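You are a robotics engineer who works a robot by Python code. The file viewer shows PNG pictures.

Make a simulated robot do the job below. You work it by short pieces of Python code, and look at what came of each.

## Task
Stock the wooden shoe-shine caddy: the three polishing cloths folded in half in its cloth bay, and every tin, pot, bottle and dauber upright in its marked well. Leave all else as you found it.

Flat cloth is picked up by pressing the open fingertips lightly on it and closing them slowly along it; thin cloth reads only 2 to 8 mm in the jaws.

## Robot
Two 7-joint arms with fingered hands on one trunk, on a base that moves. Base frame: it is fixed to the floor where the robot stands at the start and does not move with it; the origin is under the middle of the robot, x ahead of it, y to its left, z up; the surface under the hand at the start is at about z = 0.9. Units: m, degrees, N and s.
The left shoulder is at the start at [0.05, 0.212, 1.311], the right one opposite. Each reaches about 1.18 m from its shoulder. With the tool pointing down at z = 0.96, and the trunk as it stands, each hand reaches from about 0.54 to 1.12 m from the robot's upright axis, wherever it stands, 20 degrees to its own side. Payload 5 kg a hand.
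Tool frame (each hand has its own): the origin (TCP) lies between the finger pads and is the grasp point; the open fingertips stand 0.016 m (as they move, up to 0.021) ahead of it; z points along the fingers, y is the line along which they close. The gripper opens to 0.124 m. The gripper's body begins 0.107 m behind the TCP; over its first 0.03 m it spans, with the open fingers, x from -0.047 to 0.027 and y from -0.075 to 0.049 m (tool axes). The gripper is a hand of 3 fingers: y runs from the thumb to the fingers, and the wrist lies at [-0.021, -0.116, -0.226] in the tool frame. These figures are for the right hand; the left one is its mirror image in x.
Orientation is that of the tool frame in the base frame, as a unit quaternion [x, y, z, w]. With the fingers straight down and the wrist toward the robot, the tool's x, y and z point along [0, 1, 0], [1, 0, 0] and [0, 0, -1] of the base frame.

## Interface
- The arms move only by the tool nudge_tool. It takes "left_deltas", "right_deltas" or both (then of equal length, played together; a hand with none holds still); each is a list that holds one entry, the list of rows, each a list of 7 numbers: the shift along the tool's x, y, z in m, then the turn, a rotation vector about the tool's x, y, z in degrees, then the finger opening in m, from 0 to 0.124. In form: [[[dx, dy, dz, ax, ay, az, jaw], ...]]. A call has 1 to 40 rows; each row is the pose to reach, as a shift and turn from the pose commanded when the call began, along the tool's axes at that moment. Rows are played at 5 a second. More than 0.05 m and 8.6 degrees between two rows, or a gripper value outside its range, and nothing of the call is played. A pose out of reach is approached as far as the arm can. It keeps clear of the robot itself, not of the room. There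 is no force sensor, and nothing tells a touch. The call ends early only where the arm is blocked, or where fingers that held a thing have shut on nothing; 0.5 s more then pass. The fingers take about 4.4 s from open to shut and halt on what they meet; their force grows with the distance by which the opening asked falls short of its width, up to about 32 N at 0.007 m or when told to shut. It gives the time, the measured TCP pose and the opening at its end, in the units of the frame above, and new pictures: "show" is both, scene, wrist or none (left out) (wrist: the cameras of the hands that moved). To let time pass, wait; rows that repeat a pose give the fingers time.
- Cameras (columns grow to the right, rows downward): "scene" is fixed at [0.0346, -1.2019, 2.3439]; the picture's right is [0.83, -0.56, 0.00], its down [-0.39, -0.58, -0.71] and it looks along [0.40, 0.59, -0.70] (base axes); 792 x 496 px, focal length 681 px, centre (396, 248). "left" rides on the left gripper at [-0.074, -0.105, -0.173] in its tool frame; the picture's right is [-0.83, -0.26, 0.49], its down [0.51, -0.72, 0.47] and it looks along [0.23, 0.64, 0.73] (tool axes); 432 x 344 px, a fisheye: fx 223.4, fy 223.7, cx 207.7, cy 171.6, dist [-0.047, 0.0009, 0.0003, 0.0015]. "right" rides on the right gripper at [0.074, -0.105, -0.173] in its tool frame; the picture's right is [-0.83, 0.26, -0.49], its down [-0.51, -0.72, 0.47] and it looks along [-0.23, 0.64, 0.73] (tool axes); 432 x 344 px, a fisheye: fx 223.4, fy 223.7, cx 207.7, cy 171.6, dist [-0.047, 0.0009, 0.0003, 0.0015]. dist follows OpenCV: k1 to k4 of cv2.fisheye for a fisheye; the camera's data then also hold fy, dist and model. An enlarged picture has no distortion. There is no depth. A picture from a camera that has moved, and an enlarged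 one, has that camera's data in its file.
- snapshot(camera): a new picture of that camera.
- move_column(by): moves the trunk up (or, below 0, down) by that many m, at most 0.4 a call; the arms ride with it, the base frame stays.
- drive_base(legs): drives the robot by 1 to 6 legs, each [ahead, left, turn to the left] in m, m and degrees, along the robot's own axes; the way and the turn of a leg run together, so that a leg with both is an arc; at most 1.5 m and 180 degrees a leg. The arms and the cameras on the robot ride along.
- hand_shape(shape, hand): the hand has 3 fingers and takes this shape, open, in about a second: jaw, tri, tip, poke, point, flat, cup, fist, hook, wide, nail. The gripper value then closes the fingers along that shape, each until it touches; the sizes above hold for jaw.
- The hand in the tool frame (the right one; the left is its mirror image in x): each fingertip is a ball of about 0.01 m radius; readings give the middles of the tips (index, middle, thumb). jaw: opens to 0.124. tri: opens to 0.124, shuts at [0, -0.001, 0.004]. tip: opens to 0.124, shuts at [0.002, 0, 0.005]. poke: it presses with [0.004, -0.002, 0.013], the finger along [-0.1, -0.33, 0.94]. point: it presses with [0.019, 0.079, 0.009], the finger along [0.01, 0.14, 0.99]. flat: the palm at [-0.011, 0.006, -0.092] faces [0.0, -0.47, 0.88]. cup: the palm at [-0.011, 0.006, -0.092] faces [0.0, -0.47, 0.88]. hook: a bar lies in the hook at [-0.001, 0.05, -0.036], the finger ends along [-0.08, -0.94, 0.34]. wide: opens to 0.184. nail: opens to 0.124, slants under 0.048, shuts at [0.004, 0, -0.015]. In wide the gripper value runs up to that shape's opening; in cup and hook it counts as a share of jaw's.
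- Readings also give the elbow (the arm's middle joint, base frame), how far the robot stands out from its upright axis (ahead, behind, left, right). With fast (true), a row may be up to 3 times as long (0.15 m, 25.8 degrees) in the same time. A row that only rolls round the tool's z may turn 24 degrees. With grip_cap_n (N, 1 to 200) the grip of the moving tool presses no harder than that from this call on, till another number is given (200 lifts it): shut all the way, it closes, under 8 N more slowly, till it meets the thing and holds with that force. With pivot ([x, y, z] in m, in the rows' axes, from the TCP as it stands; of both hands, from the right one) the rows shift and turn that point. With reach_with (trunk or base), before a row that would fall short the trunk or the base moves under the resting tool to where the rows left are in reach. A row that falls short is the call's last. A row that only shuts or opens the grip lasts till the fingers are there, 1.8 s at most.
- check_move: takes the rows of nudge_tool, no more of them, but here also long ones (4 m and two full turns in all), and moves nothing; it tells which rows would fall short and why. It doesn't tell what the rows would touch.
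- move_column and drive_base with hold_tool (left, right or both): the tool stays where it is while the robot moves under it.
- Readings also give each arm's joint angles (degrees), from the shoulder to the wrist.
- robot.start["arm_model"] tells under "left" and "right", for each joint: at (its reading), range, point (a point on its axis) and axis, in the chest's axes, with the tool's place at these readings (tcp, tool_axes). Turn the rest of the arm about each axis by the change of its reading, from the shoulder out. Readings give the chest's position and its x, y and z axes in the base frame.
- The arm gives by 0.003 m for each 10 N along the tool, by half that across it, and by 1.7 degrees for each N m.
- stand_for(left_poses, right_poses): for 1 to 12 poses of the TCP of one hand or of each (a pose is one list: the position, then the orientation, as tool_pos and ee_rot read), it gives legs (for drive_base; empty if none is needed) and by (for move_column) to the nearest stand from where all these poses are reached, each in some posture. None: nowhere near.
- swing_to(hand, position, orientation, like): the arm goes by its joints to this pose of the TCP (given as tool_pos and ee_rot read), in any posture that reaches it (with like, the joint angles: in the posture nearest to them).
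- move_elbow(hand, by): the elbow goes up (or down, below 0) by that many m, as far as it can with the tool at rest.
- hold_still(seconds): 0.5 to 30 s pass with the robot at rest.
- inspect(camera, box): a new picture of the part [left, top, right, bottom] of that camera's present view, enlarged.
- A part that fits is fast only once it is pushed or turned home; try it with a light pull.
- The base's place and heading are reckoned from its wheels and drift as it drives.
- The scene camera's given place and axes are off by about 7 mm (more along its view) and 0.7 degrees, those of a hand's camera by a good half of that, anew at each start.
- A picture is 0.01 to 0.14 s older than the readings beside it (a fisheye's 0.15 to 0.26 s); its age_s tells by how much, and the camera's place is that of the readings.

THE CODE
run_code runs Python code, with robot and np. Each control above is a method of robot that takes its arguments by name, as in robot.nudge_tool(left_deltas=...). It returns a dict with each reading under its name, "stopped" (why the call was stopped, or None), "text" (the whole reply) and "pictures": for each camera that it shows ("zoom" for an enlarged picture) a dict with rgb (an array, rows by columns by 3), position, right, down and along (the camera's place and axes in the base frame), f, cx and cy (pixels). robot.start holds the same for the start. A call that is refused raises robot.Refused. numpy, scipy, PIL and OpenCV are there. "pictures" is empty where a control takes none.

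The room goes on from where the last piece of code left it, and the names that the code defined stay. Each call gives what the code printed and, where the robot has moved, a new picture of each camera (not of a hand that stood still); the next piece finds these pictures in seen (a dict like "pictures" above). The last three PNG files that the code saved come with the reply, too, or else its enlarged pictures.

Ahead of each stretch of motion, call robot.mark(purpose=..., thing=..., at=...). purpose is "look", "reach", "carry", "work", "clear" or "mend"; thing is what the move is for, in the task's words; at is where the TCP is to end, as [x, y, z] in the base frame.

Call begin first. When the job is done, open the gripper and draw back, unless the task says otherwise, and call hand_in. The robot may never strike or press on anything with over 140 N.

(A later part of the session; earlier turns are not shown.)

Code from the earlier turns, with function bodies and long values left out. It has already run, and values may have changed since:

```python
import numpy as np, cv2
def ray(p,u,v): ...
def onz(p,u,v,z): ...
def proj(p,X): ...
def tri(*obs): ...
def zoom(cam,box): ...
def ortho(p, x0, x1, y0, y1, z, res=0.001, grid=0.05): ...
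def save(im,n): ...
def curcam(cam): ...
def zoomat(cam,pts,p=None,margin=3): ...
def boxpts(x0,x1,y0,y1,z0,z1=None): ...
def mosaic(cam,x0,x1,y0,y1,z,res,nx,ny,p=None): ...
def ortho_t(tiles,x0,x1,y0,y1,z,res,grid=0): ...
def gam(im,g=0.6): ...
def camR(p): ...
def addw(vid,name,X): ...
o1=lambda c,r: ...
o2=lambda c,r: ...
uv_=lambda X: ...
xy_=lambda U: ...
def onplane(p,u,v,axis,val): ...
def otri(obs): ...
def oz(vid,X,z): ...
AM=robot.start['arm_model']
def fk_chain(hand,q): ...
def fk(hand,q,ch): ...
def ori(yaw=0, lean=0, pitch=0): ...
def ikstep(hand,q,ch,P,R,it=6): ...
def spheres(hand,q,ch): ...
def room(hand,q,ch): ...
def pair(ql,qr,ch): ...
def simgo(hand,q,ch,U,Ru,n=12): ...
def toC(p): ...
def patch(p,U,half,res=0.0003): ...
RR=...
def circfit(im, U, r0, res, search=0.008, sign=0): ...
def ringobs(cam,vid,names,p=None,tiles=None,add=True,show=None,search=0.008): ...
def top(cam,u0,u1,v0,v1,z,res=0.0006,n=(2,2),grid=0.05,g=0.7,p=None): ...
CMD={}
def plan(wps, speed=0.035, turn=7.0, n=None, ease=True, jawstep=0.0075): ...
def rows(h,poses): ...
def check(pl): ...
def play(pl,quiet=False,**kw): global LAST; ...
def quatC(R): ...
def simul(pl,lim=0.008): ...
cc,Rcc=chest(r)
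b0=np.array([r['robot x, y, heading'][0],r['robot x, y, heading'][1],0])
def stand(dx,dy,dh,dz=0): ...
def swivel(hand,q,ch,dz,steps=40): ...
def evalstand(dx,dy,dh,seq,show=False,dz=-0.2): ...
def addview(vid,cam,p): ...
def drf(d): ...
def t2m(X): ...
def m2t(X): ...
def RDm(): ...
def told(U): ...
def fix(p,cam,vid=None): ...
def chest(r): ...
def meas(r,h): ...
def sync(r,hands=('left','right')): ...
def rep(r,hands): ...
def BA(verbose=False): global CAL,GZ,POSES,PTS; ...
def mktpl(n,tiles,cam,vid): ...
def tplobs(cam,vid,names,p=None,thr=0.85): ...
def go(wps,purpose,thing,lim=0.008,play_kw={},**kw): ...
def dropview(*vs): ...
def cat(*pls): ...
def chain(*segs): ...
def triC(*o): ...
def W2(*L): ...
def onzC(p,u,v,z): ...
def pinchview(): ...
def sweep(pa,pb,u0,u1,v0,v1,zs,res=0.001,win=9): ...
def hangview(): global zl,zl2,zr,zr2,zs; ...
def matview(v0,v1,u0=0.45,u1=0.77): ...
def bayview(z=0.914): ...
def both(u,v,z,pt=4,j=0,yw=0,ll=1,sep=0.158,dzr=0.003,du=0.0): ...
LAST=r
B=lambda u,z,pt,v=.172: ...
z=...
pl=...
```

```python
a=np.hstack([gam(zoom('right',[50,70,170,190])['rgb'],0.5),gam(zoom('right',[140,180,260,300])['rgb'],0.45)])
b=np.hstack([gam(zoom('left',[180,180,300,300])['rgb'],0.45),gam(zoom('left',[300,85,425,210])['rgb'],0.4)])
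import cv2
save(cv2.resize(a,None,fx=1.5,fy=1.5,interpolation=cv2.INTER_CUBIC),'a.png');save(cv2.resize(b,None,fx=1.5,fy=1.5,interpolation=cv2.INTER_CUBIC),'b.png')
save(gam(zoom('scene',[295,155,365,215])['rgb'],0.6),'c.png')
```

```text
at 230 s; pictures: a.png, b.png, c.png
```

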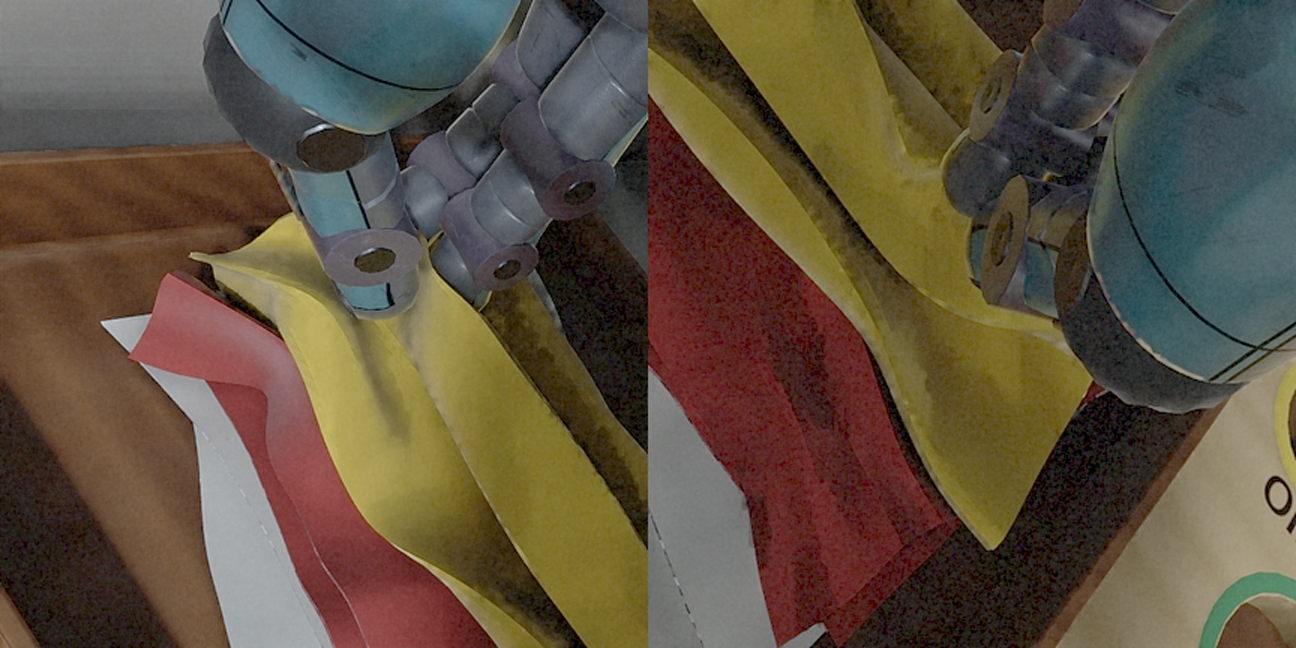

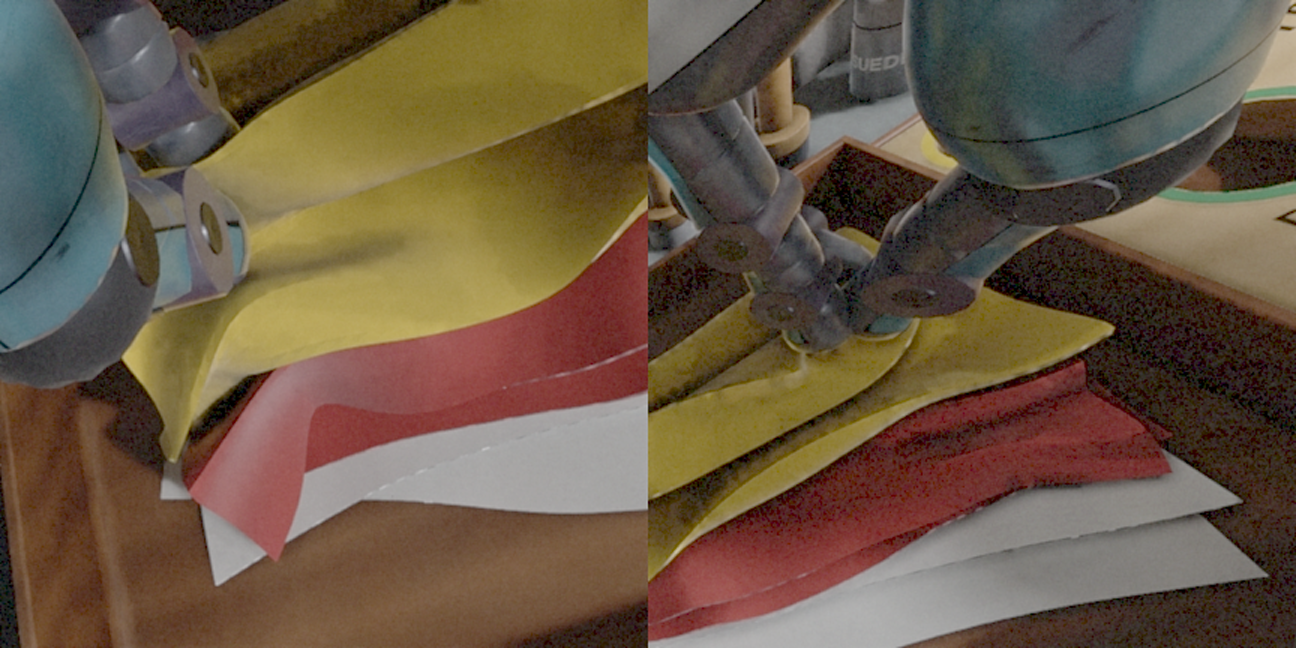

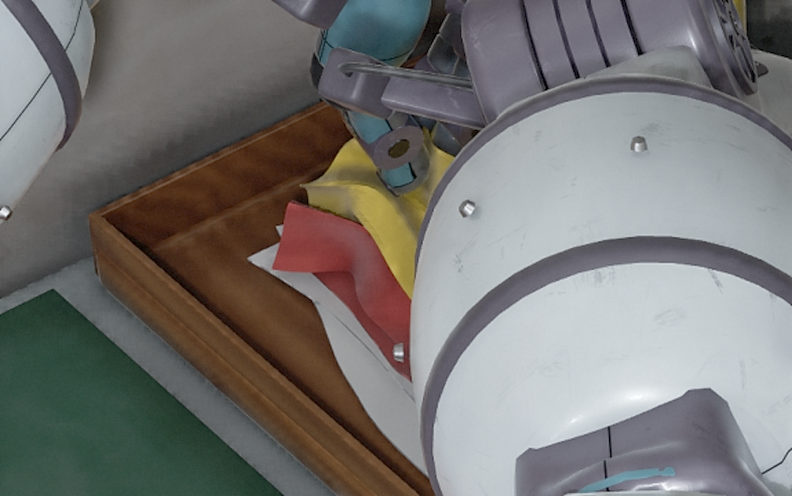

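```python
pl=plan(W2(B(.865,.980,1,.19),B(.82,.998,1,.19),B(.775,1.003,1,.19)),speed=0.016)
if simul(pl):
    robot.mark(purpose='mend',thing='yellow polishing cloth',at=told(pl['right'][-1][0]))
    play(pl)
    save(gam(top('right',0.70,0.99,0.02,0.36,0.93,res=0.0005,n=(2,2),g=1),0.55),'a.png');save(gam(top('left',0.70,0.99,0.02,0.36,0.93,res=0.0005,n=(2,2),g=1),0.45),'b.png')
    save(gam(zoom('scene',[275,150,395,240])['rgb'],0.6),'c.png')
```

```text
rows 11 {('l', 'side'): (0.018, 'wrist', 0), 'pair': (0.016, 'cam', 'cam', 0)} {'right': [104.0, 9.0, -91.0, 71.0, -125.0, 61.0, -124.0], 'left': [66.0, 21.0, -10.0, 77.0, 27.0, -83.0, -8.0]}
t 232.3 chest [0.0302, -0.2595, 1.3184]
right U [0.775  0.1107 1.0063] err mm [-0.  -0.3  0.3] deg [-0.1 -0.2 -0.2] w 0.0 q [102.9, 8.9, -89.7, 71.0, -126.3, 62.1, -124.0] elbow [ 0.542 -0.389  1.255]
   tips [[0.008, -0.0047, 0.0029], [-0.0143, 0.0016, 0.002], [-0.002, -0.0144, 0.0013]] z [0.9934, 0.9941, 0.9947]
left U [0.775  0.2693 1.0039] err mm [-0.   0.3  0.9] deg [-0.  -0.4  0.1] w 0.0 q [66.0, 21.4, -9.6, 77.6, 26.8, -82.5, -8.1] elbow [0.266 0.193 1.027]
   tips [[-0.0086, -0.0031, 0.0031], [0.0154, -0.006, 0.001], [-0.0005, -0.0209, 0.0025]] z [0.9901, 0.9938, 0.9909]
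at 233 s; pictures: scene, right, left, a.png, b.png, c.png
```

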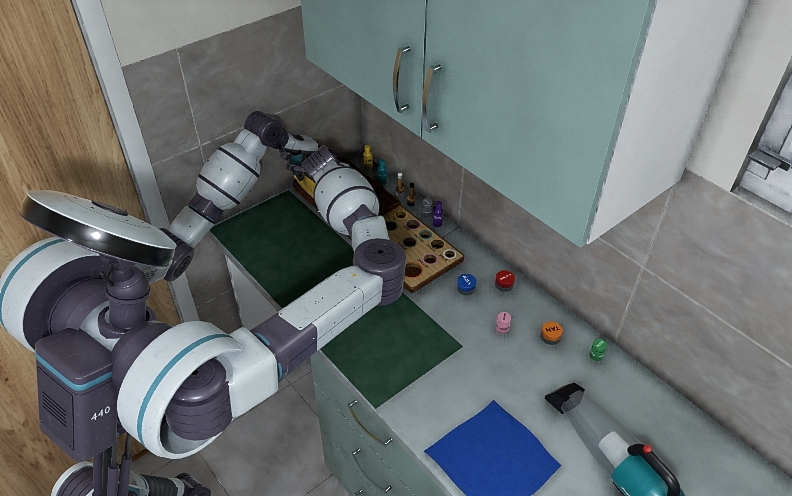

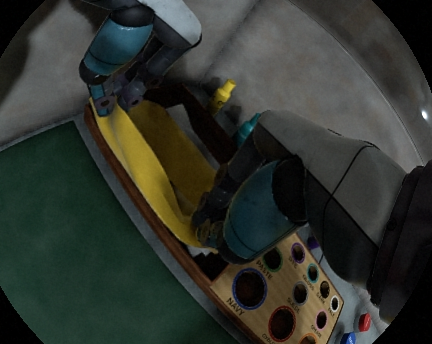

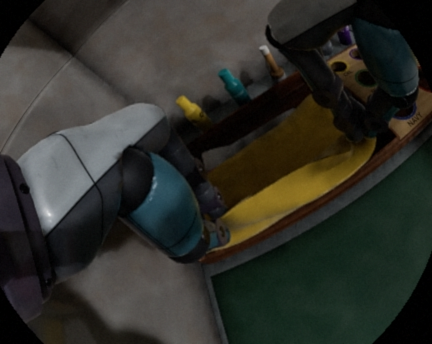

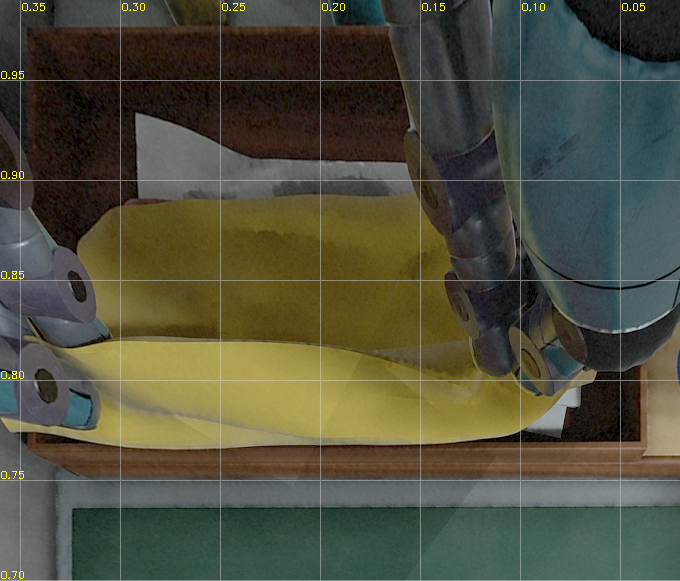

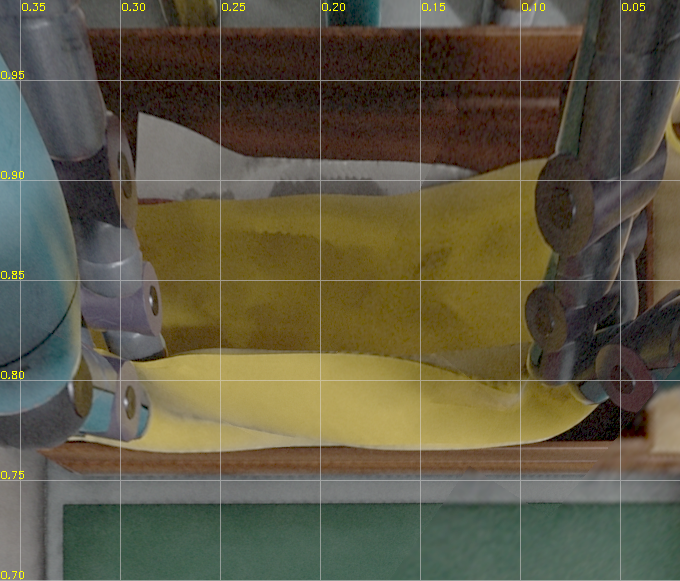

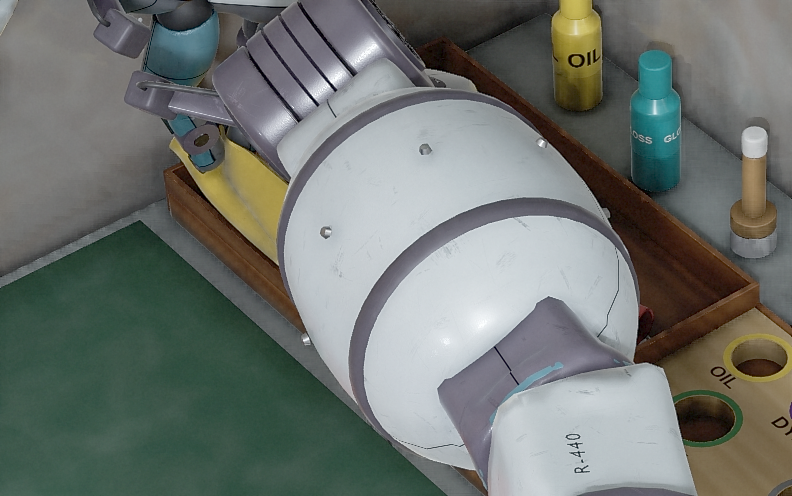

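```python
B2=lambda u,z,du: both(u,.19,z,1,yw=14,ll=4,du=du)
pl=plan(W2(B2(.81,.999,.005),B2(.845,.986,.012),B2(.866,.970,.018),B2(.873,.958,.02)),speed=0.014)
if simul(pl):
    robot.mark(purpose='work',thing='yellow polishing cloth',at=told(pl['right'][-1][0]))
    play(pl)
    bayview(0.93)
    save(gam(zoom('scene',[285,150,405,240])['rgb'],0.6),'c.png')
```

```text
rows 13 {('l', 'side'): (0.018, 'wrist', 0), 'pair': (0.011, 'cam', 'cam', 10)} {'right': [100.0, -1.0, -87.0, 39.0, -118.0, 50.0, -147.0], 'left': [76.0, 15.0, -13.0, 52.0, 24.0, -69.0, -13.0]}
t 235.8 chest [0.0304, -0.2595, 1.3184]
right U [0.8924 0.1115 0.9615] err mm [-0.6  0.5  0.5] deg [-0.1  0.   0. ] w 0.0 q [100.2, -1.3, -87.5, 39.3, -117.5, 50.4, -146.0] elbow [ 0.517 -0.307  1.234]
   tips [[0.0079, -0.0038, 0.002], [-0.0143, 0.0016, 0.002], [-0.002, -0.0144, 0.0013]] z [0.9496, 0.9492, 0.9499]
left U [0.8728 0.2689 0.9586] err mm [-0.2 -0.1  0.6] deg [-0.  -0.3  0. ] w 0.0 q [76.2, 15.4, -13.0, 52.5, 24.3, -68.9, -12.9] elbow [0.335 0.158 1.085]
   tips [[-0.0086, -0.0031, 0.0031], [0.0154, -0.006, 0.001], [-0.0005, -0.0209, 0.0025]] z [0.9448, 0.9485, 0.9456]
at 236 s; pictures: scene, right, left, a.png, b.png, c.png
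```

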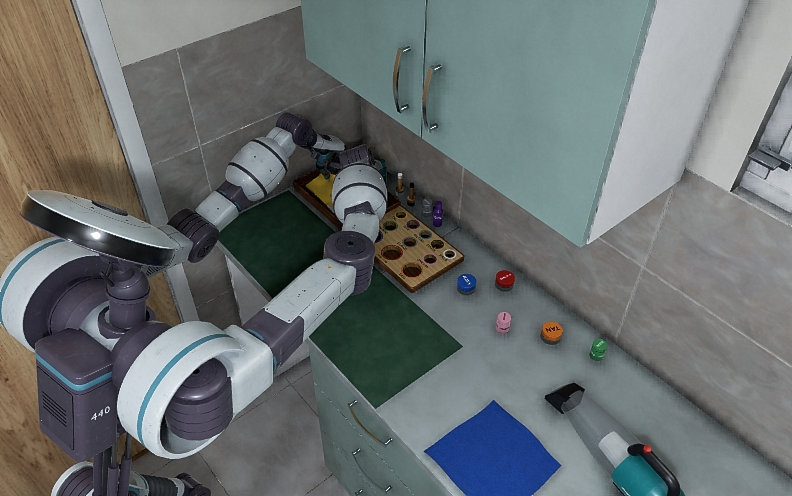

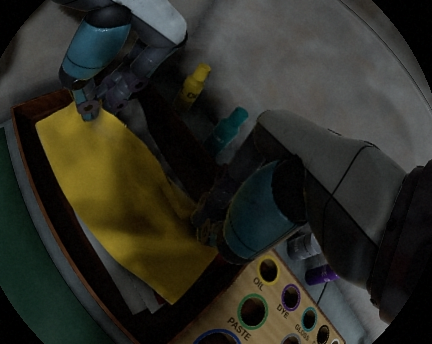

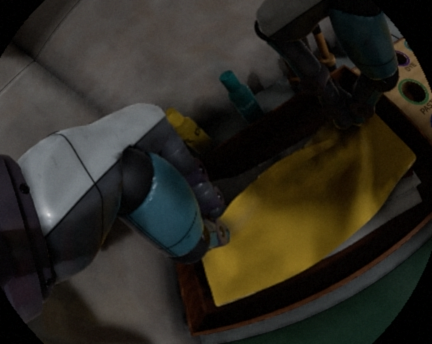

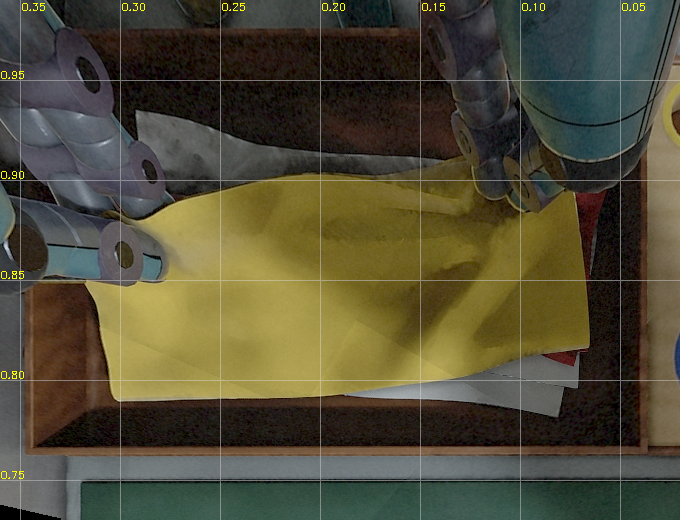

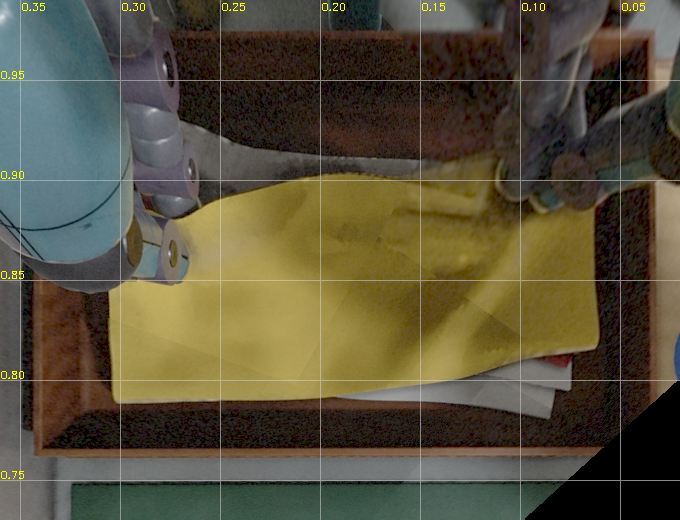

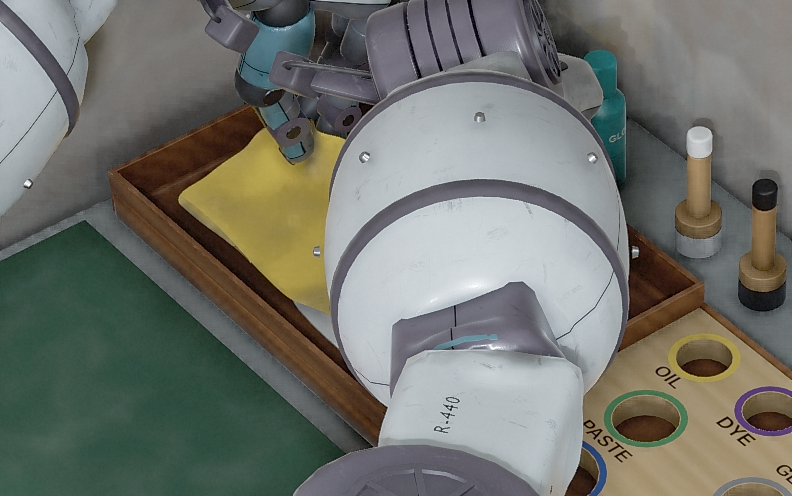

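```python
B3=lambda u,z,j: both(u,.19,z,1,j=j,yw=14,ll=4,du=.02)
pl=chain((W2(B3(.874,.958,.03)),dict(ease=False,jawstep=0.0054)),(W2(B3(.874,.985,.045),B3(.868,1.03,.055)),dict(speed=0.016,jawstep=0.0054)))
if simul(pl):
    robot.mark(purpose='clear',thing='yellow polishing cloth',at=told(pl['right'][-1][0]))
    play(pl)
    bayview(0.925)
    save(gam(zoom('scene',[285,150,405,240])['rgb'],0.6),'c.png')
```

```text
rows 14 {('l', 'side'): (0.018, 'wrist', 0), 'pair': (0.011, 'cam', 'cam', 0)} {'right': [104.0, 1.0, -86.0, 44.0, -116.0, 55.0, -145.0], 'left': [79.0, 16.0, -13.0, 56.0, 25.0, -76.0, -12.0]}
t 241.0 chest [0.0303, -0.2597, 1.3183]
right U [0.8878 0.1115 1.0326] err mm [-0.2  0.5 -0.4] deg [-0.2 -0.2  0. ] w 0.0545 q [104.6, 0.7, -86.7, 44.2, -116.0, 55.4, -144.7] elbow [ 0.527 -0.321  1.27 ]
   tips [[0.009, 0.0382, 0.0052], [-0.0162, 0.037, 0.0046], [-0.0003, -0.0382, 0.0035]] z [1.0183, 1.0184, 1.0184]
left U [0.8676 0.2691 1.03  ] err mm [-0.4  0.1 -0. ] deg [ 0.1 -0.3 -0. ] w 0.0526 q [79.1, 16.2, -12.8, 56.5, 24.5, -75.5, -11.6] elbow [0.342 0.168 1.106]
   tips [[-0.0089, 0.0378, 0.0055], [0.0168, 0.0374, 0.0046], [-0.0003, -0.0382, 0.0031]] z [1.0148, 1.0175, 1.016]
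at 241 s; pictures: scene, right, left, a.png, b.png, c.png
```

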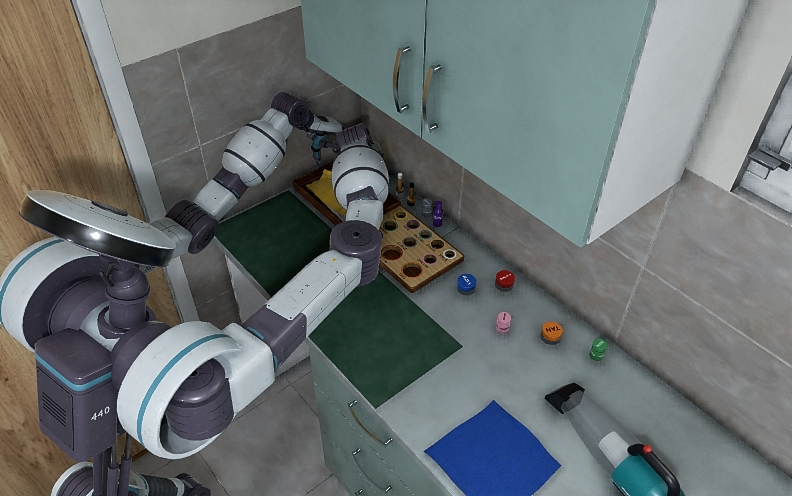

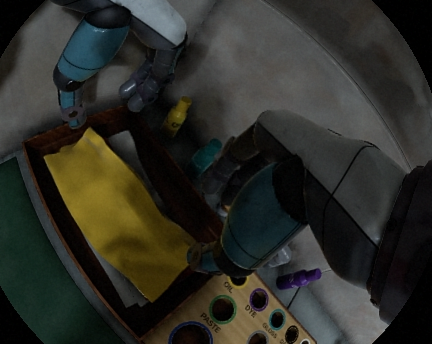

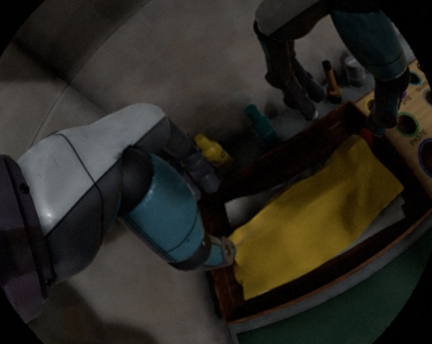

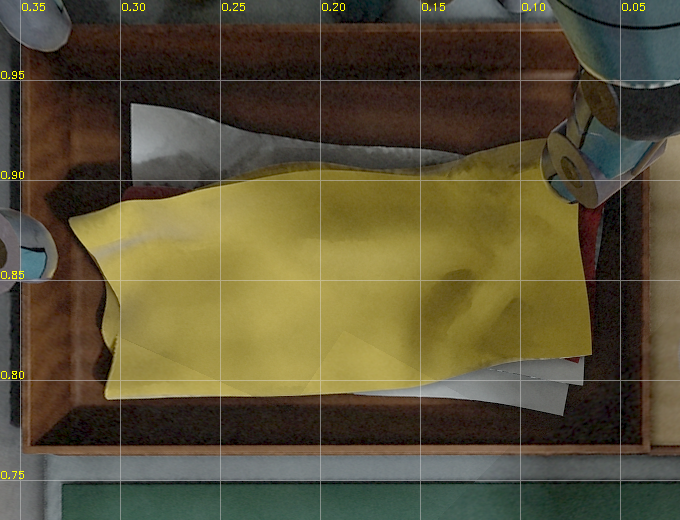

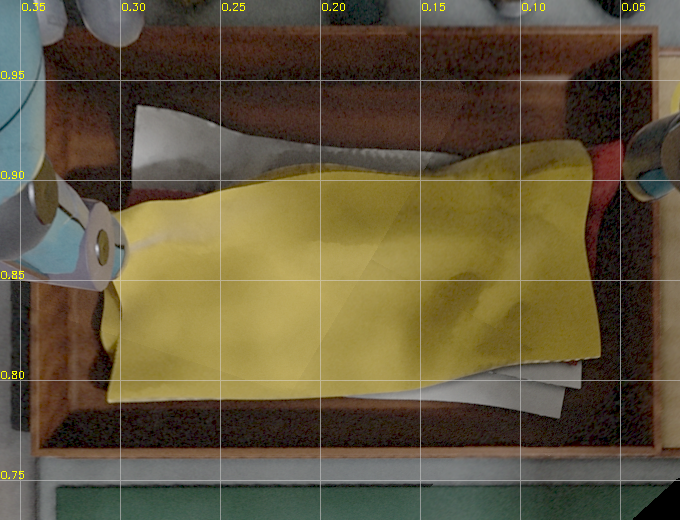

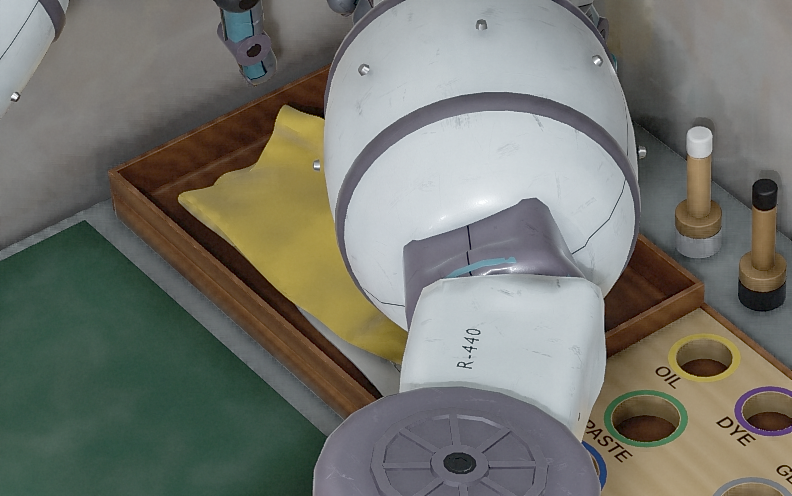

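```python
print({h:AM[h]['range'] for h in AM}); print(b0,cc)
def planeview(p,O,A,Bv,a0,a1,b0_,b1,res=0.0003,grid=0.01):
    # picture of the plane O+a*A+b*Bv (counter frame); a to the right, b downward
    a=np.arange(a0,a1,res); b=np.arange(b0_,b1,res); AA,BB=np.meshgrid(a,b)
    P=np.array(O)+AA.ravel()[:,None]*np.array(A)+BB.ravel()[:,None]*np.array(Bv)
    uv=proj(toC(p),P).astype(np.float32); im=cv2.remap(np.ascontiguousarray(p['rgb']),uv[:,0].reshape(AA.shape),uv[:,1].reshape(AA.shape),cv2.INTER_LINEAR)
    im=gam(im,0.55)
    if grid:
        ov=im.copy()
        for x in np.arange(np.ceil(a0/grid)*grid,a1,grid): c=int(round((x-a0)/res)); cv2.line(ov,(c,0),(c,9999),(255,255,255),1)
        for y in np.arange(np.ceil(b0_/grid)*grid,b1,grid): c=int(round((y-b0_)/res)); cv2.line(ov,(0,c),(9999,c),(255,255,255),1)
        im=cv2.addWeighted(ov,0.2,im,0.8,0)
        for x in np.arange(np.ceil(a0/grid)*grid,a1,grid): cv2.putText(im,'%d'%round(x*1000),(int((x-a0)/res)+1,10),0,0.33,(255,255,0),1)
        for y in np.arange(np.ceil(b0_/grid)*grid,b1,grid): cv2.putText(im,'%d'%round(y*1000),(0,int((y-b0_)/res)-1),0,0.33,(255,255,0),1)
    return im
def planez(cam,O,A,Bv,a0,a1,b0_,b1,res=0.0003,grid=0.01,p=None):
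    p=p or curcam(cam); pts=[np.array(O)+a*np.array(A)+b*np.array(Bv) for a in (a0,(a0+a1)/2,a1) for b in (b0_,(b0_+b1)/2,b1)]
    t=fix(zoomat(cam,np.array([xy_(x) for x in pts]),fix(p,cam),1),cam)
    return planeview(t,O,A,Bv,a0,a1,b0_,b1,res,grid)
P,R=meas(LAST,'left')
a=planez('right',P+R@[-0.005,0,0],R[:,1],R[:,2],-0.09,0.09,-0.16,0.03)
P,R=meas(LAST,'right')
b=planez('left',P+R@[0.005,0,0],R[:,1],R[:,2],-0.09,0.09,-0.16,0.03)
save(np.hstack([a,b]),'a.png')
save(gam(zoom('scene',[440,255,620,375])['rgb'],0.9),'b.png')
save(gam(zoom('scene',[385,160,475,240])['rgb'],0.8),'c.png')
```

```text
{'left': [[-66.0, 170.0], [-23.0, 147.0], [-147.0, 147.0], [2.0, 144.0], [-164.0, 164.0], [-115.0, 115.0], [-172.0, 172.0]], 'right': [[-66.0, 170.0], [-23.0, 147.0], [-147.0, 147.0], [2.0, 144.0], [-164.0, 164.0], [-115.0, 115.0], [-172.0, 172.0]]}
[-0.0006 -0.0899  0.    ] [ 0.0324 -0.09    1.3174]
at 241 s; pictures: a.png, b.png, c.png
```

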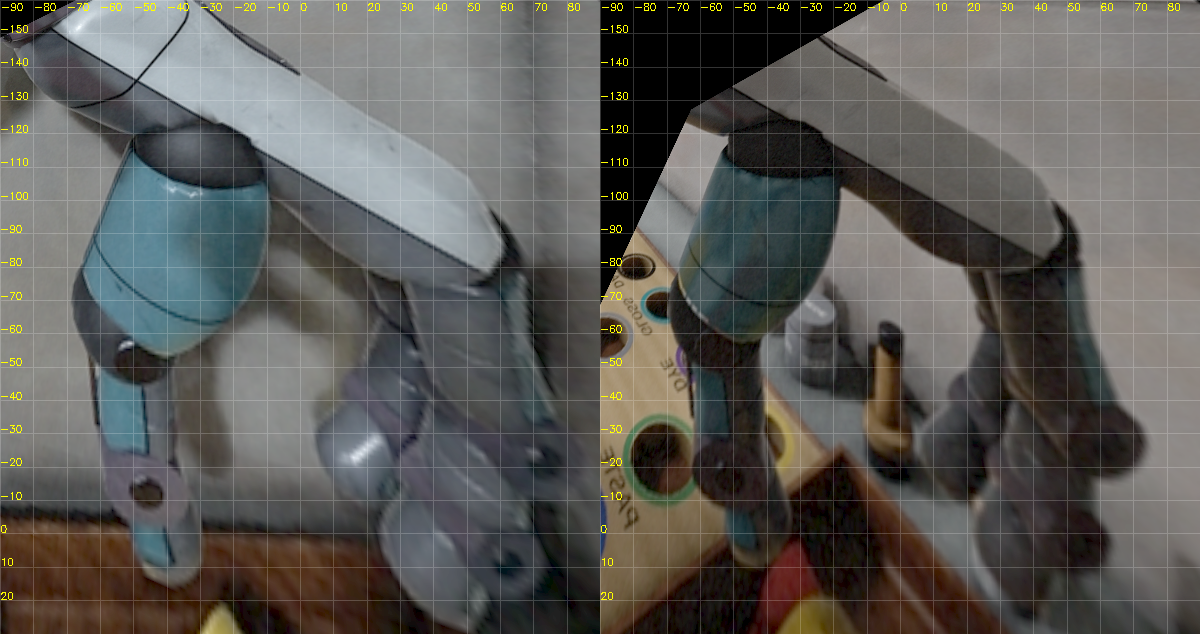

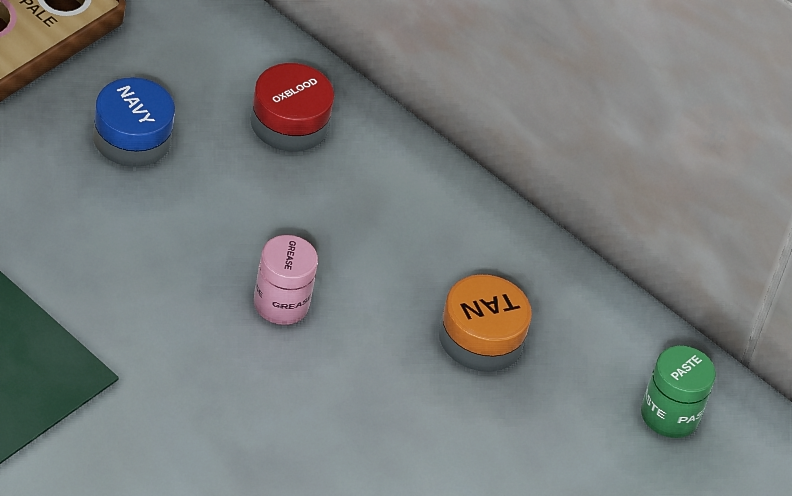

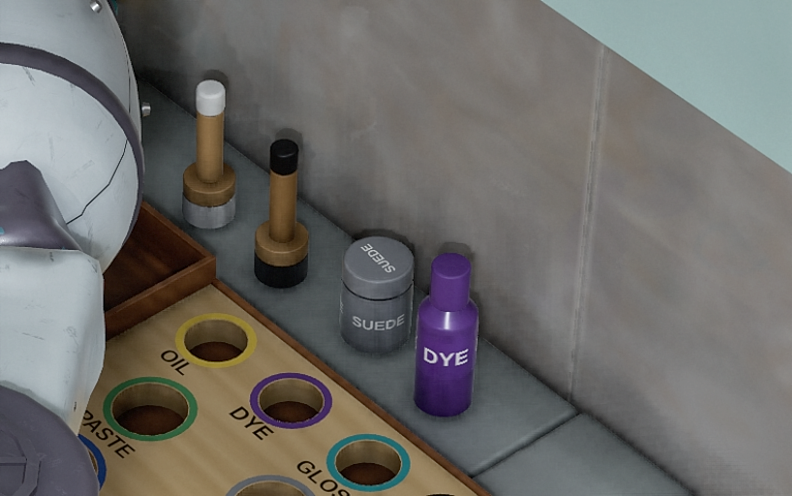

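```python
from scipy.optimize import minimize
from scipy.ndimage import gaussian_filter, map_coordinates
Z0=0.901
PROF={'tin':[(.025,0,.014),(.0255,.014,.033)],'pot':[(.0165,0,.037),(.0165,.038,.0495)],'bottle':[(.0135,0,.060),(.009,.068,.089)],'dauber':[(.012,0,.015),(.0125,.015,.028),(.006,.028,.070),(.007,.070,.083)]}
KIND=dict(NAVY='tin',OXBLOOD='tin',TAN='tin',PASTE='pot',SUEDE='pot',GREASE='pot',OIL='bottle',DYE='bottle',GLOSS='bottle',DARK='dauber',PALE='dauber')
IT={'NAVY':(0.8955,-0.338),'OXBLOOD':(0.990,-0.397),'SUEDE':(1.020,-0.029),'OIL':(1.023,0.275),'GLOSS':(1.011,0.1825),'DYE':(1.015,-0.086),'PALE':(1.015,0.0965),'DARK':(1.014,0.0375)}
ps=curcam('scene'); t=fix(zoom('scene',[440,255,620,375]),'scene')
for n,(x,y,z) in dict(TAN=(488,305,.934),GREASE=(289,257,.9505),PASTE=(685,367,.9505)).items(): IT[n]=tuple(onzC(t,x,y,z)[:2])
IT={n:np.array([*p,Z0]) for n,p in IT.items()}; print(IT)
def outline(cpos,B,ax,prof,nn=14):
    # list of 3D polylines of the visible outline of a stack of cylinders standing on B
    ax=np.array(ax,float)/np.linalg.norm(ax); d=cpos-B; e1=d-ax*(d@ax); D=np.linalg.norm(e1); e1/=D; e2=np.cross(ax,e1); L=[]
    for i,(r,h0,h1) in enumerate(prof):
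        a=np.arccos(min(r/D,.99)); circ=lambda h,th: B+ax*h+r*(np.cos(th)[:,None]*e1+np.sin(th)[:,None]*e2)
        for s in (-1,1): L.append(np.array([circ(h,np.array([s*a]))[0] for h in np.linspace(h0,h1,max(3,int((h1-h0)/0.002)))]))
        L.append(circ(h0,np.linspace(-a,a,nn)))
        if i==len(prof)-1: L.append(circ(h1,np.linspace(-np.pi,np.pi,2*nn+1)))
    return L
def overlay(t,B,ax,prof,g=0.7,im=None,col=(255,0,255)):
    tc=toC(t); im=gam(t['rgb'],g).copy() if im is None else im
    for l in outline(np.array(tc['position']),B,ax,prof): cv2.polylines(im,[np.round(proj(tc,l)*16).astype(np.int32)],False,col,1,cv2.LINE_AA,4)
    return im
def itemzoom(cam,B,prof,p=None,m=0.012,ax=(0,0,1)):
    p=p or curcam(cam); r=max(x[0] for x in prof)+m; H=prof[-1][2]
    pts=np.array([xy_(B+np.array(ax)*h+[r*np.cos(a),r*np.sin(a),0]) for h in (-m/2,H+m/2) for a in np.arange(8)*np.pi/4])
    return fix(zoomat(cam,pts,fix(p,cam),1),cam)
def prep(t,sig):
    im=np.sqrt(t['rgb'].astype(float)+4); im=gaussian_filter(im,(sig,sig,0)); gy,gx=np.gradient(im,axis=(0,1)); return toC(t),gx*sig,gy*sig
def escore(G,B,ax,prof,use=None):
    s=0
    for tc,gx,gy in G:
        P=[];N=[]
        for k,l in enumerate(outline(np.array(tc['position']),B,ax,prof)):
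            if use is not None and k not in use: continue
            q=proj(tc,l); d=np.gradient(q,axis=0); d/=np.linalg.norm(d,axis=1)[:,None]+1e-9; P.append(q); N.append(d)
        P=np.vstack(P);T=np.vstack(N); c=[P[:,1],P[:,0]]
        GX=np.stack([map_coordinates(gx[...,j],c,order=1) for j in range(3)],1); GY=np.stack([map_coordinates(gy[...,j],c,order=1) for j in range(3)],1)
        nr=np.linalg.norm(GX*T[:,1:2]-GY*T[:,0:1],axis=1); tg=np.linalg.norm(GX*T[:,0:1]+GY*T[:,1:2],axis=1)
        s+=np.sqrt(np.maximum(nr-tg,0)+0.01).mean()
    return s/len(G)
def fitxy(ts,B,prof,search=0.004,use=None):
    B=np.array(B,float)
    for mm,k,stp in ((0.0008,int(search/0.001),0.001),(0.0004,2,0.0004),(0.0004,2,0.00015)):
        G=[prep(t,max(1,mm*t['f']/np.linalg.norm(xy_(B)-t['position']))) for t in ts]
        C=[B+[i*stp,j*stp,0] for i in range(-k,k+1) for j in range(-k,k+1)]; S=[escore(G,c,(0,0,1),prof,use) for c in C]; B=C[int(np.argmax(S))]
    return B,max(S)
def sheet(ims,name,h=330,w=1500):
    ims=[cv2.resize(i,(int(i.shape[1]*h/i.shape[0]),h),interpolation=cv2.INTER_AREA if i.shape[0]>h else cv2.INTER_CUBIC) for i in ims]; R=[[]]
    for i in ims:
        if sum(x.shape[1] for x in R[-1])+i.shape[1]>w: R.append([])
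        R[-1].append(i)
    R=[np.hstack(r) for r in R]; W=max(r.shape[1] for r in R); save(np.vstack([np.pad(r,((0,0),(0,W-r.shape[1]),(0,0))) for r in R]),name)
ims=[];TS={}
for n in ['NAVY','OXBLOOD','TAN','GREASE','PASTE','SUEDE','DYE','DARK','PALE']:
    pr=PROF[KIND[n]]; t=itemzoom('scene',IT[n],pr,ps,0.008); TS[n]=t; B,s=fitxy([t],IT[n],pr); print(n,B.round(4),round(s,3)); ims.append(overlay(t,B,(0,0,1),pr)); IT[n]=B
sheet(ims,'a.png',h=400)
```

```text
{'NAVY': array([ 0.8955, -0.338 ,  0.901 ]), 'OXBLOOD': array([ 0.99 , -0.397,  0.901]), 'SUEDE': array([ 1.02 , -0.029,  0.901]), 'OIL': array([1.023, 0.275, 0.901]), 'GLOSS': array([1.011 , 0.1825, 0.901 ]), 'DYE': array([ 1.015, -0.086,  0.901]), 'PALE': array([1.015 , 0.0965, 0.901 ]), 'DARK': array([1.014 , 0.0375, 0.901 ]), 'TAN': array([ 0.9506, -0.6042,  0.901 ]), 'GREASE': array([ 0.8698, -0.5043,  0.901 ]), 'PASTE': array([ 0.9953, -0.7209,  0.901 ])}
NAVY [ 0.8968 -0.3365  0.901 ] 0.661
OXBLOOD [ 0.9906 -0.3956  0.901 ] 0.715
TAN [ 0.951  -0.6058  0.901 ] 0.661
GREASE [ 0.8702 -0.5033  0.901 ] 0.617
PASTE [ 0.9958 -0.7229  0.901 ] 0.586
SUEDE [ 1.0221 -0.0285  0.901 ] 0.575
DYE [ 1.0142 -0.0864  0.901 ] 0.595
DARK [1.0149 0.038  0.901 ] 0.687
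PALE [1.0166 0.0974 0.901 ] 0.786
at 241 s; pictures: a.png
```

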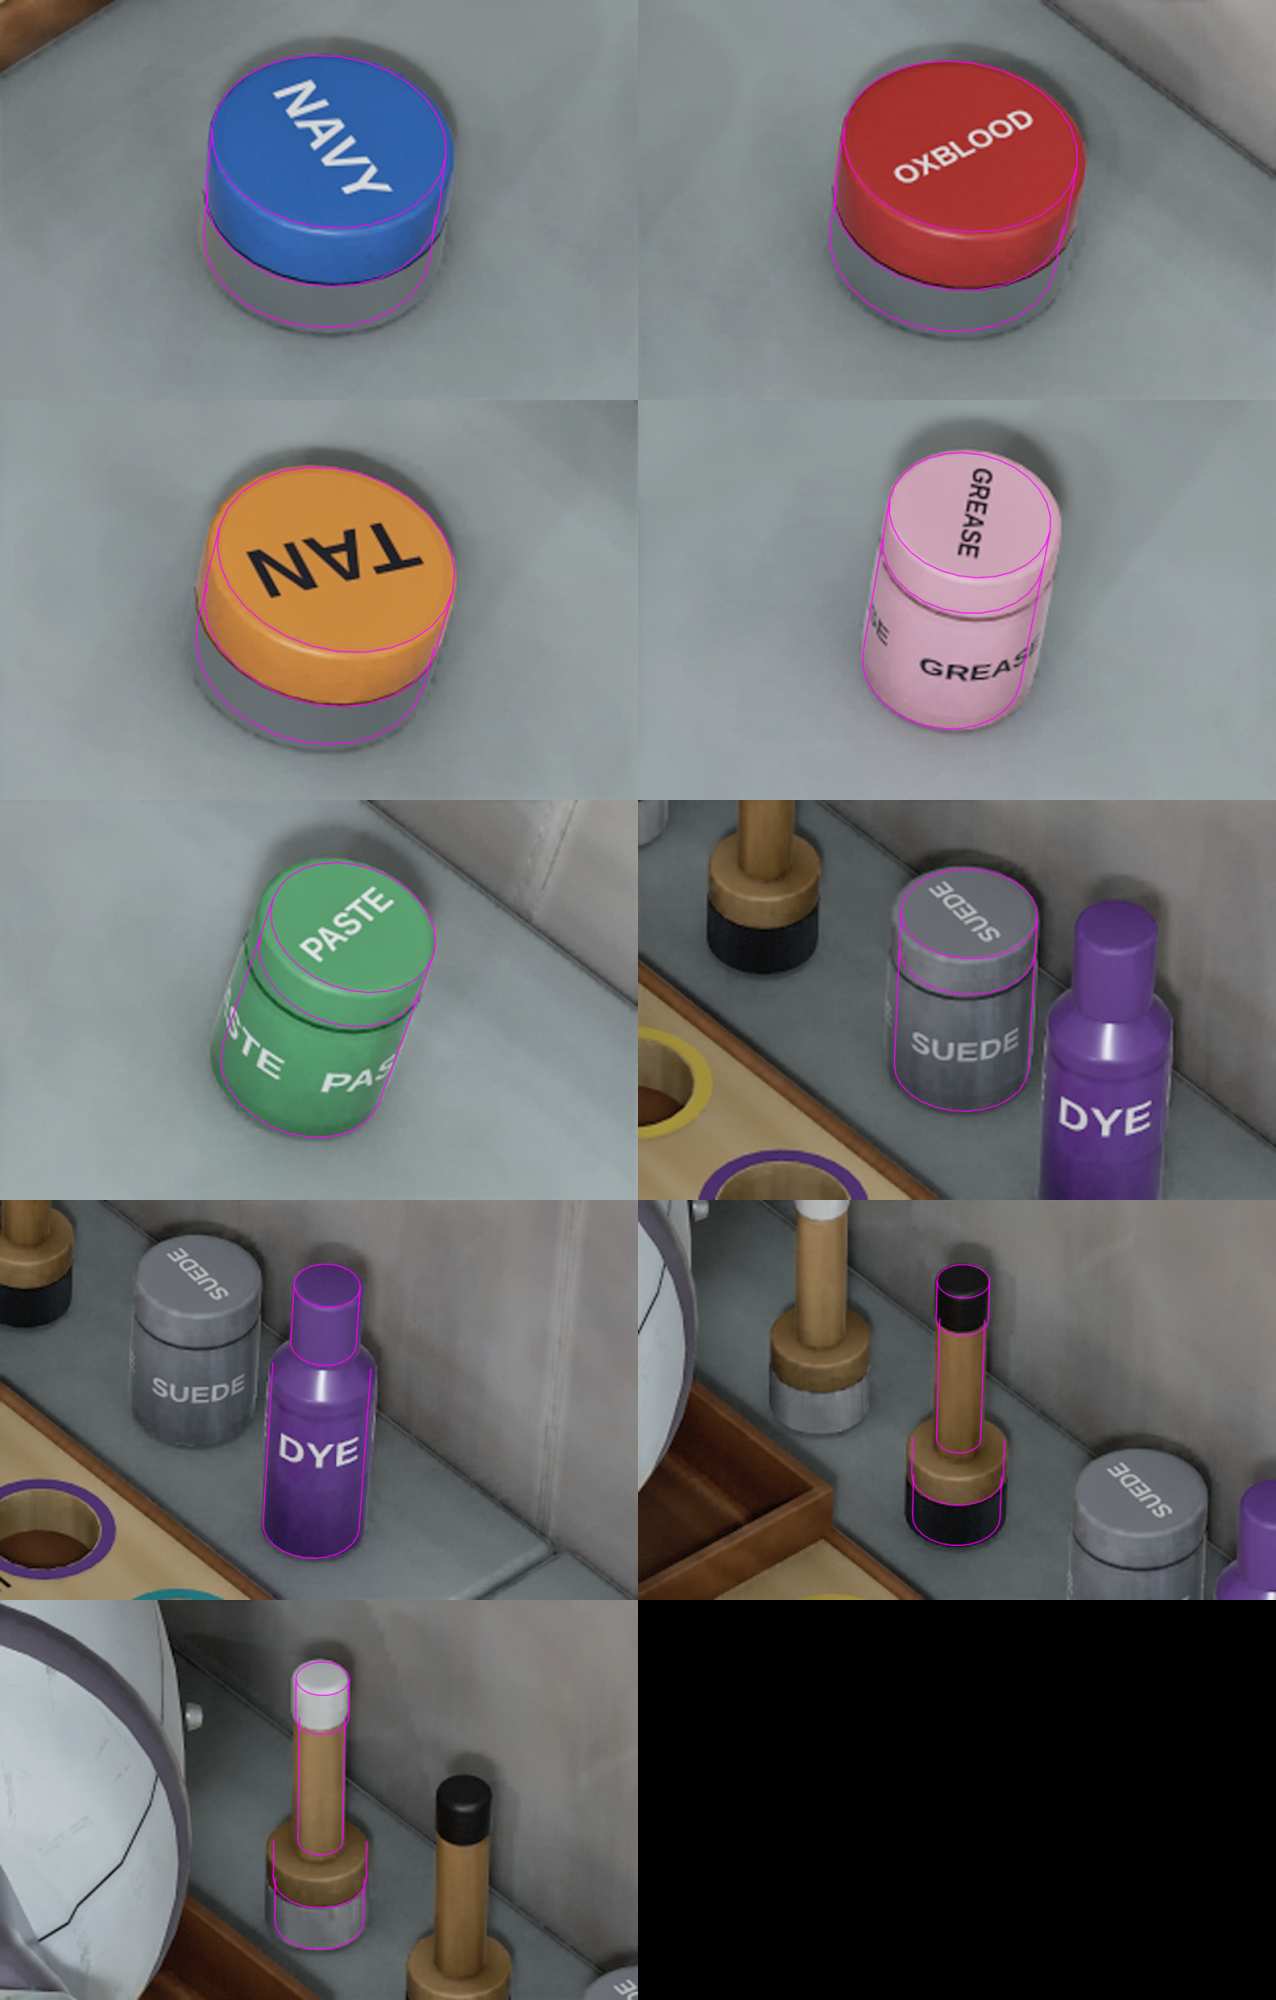

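```python
PROF={'tin':[(.027,0,.014),(.0265,.015,.032)],'pot':[(.018,0,.037),(.0178,.038,.049)],'bottle':[(.0147,0,.060),(.0095,.068,.088)],'dauber':[(.0133,0,.014),(.0135,.015,.027),(.007,.028,.070),(.0075,.071,.082)]}
ims=[]
for kind in PROF:
    ns=[n for n in TS if KIND[n]==kind]
    for n in ns: IT[n],_=fitxy([TS[n]],IT[n],PROF[kind],0.003)
    G={n:[prep(TS[n],1.2)] for n in ns}; pr=np.array(PROF[kind]); m=len(pr)
    def unpack(x):
        p=pr.copy(); p[:,0]+=x[:m]; p[1:,1]+=x[m:2*m-1]; p[-1,2]+=x[2*m-1]; return p,{n:IT[n]+[*x[2*m+2*i:2*m+2*i+2],0] for i,n in enumerate(ns)}
    def f(x):
        p,Bs=unpack(x*1e-3); return -sum(escore(G[n],Bs[n],(0,0,1),p) for n in ns)
    N=2*m+2*len(ns); s=minimize(f,np.zeros(N),method='Powell',bounds=[(-1.5,1.5)]*N,options=dict(xtol=0.02,ftol=1e-4,maxiter=8))
    p,Bs=unpack(s.x*1e-3); PROF[kind]=[tuple(r) for r in p]; IT.update(Bs); print(kind,p.round(4).tolist(),{n:b.round(4)[:2].tolist() for n,b in Bs.items()},round(-s.fun/len(ns),3),round(-f(np.zeros(N))/len(ns),3))
    ims+=[overlay(TS[n],IT[n],(0,0,1),p)[:,TS[n]['rgb'].shape[1]//5:-TS[n]['rgb'].shape[1]//5] for n in ns]
sheet(ims,'a.png',h=400)
print(RR, GZ)
a=planez('scene',[0,0,GZ['w_']],[0,-1,0],[-1,0,0],-0.03,0.14,-0.97,-0.77,res=0.0002,grid=0.01,p=ps); save(a,'b.png')
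```

```text
tin [[0.0278, 0.0, 0.014], [0.0266, 0.0157, 0.032]] {'NAVY': [0.8972, -0.3371], 'OXBLOOD': [0.9909, -0.3963], 'TAN': [0.9504, -0.6055]} 0.779 0.717
pot [[0.018, 0.0, 0.037], [0.0177, 0.0381, 0.0488]] {'GREASE': [0.8711, -0.5039], 'PASTE': [0.9952, -0.7219], 'SUEDE': [1.0218, -0.0279]} 0.735 0.72
bottle [[0.0149, 0.0, 0.06], [0.0096, 0.0691, 0.0871]] {'DYE': [1.0156, -0.0862]} 0.702 0.648
dauber [[0.0138, 0.0, 0.014], [0.0138, 0.0151, 0.027], [0.007, 0.0281, 0.07], [0.0072, 0.0705, 0.0821]] {'DARK': [1.0154, 0.039], 'PALE': [1.0171, 0.0989]} 0.917 0.826
{'OIL': 0.0203, 'DYE': 0.0203, 'GLOSS': 0.0203, 'DARK': 0.0193, 'PALE': 0.0193, 'PASTE': 0.0234, 'SUEDE': 0.0234, 'GREASE': 0.0234, 'NAVY': 0.0322, 'OXBLOOD': 0.0322, 'TAN': 0.0322} {'c_': np.float64(0.9052837866309202), 'm_': np.float64(0.9019849580990774), 't_': np.float64(0.9007495750761747), 'w_': np.float64(0.9205969197450443)}
at 241 s; pictures: a.png, b.png
```

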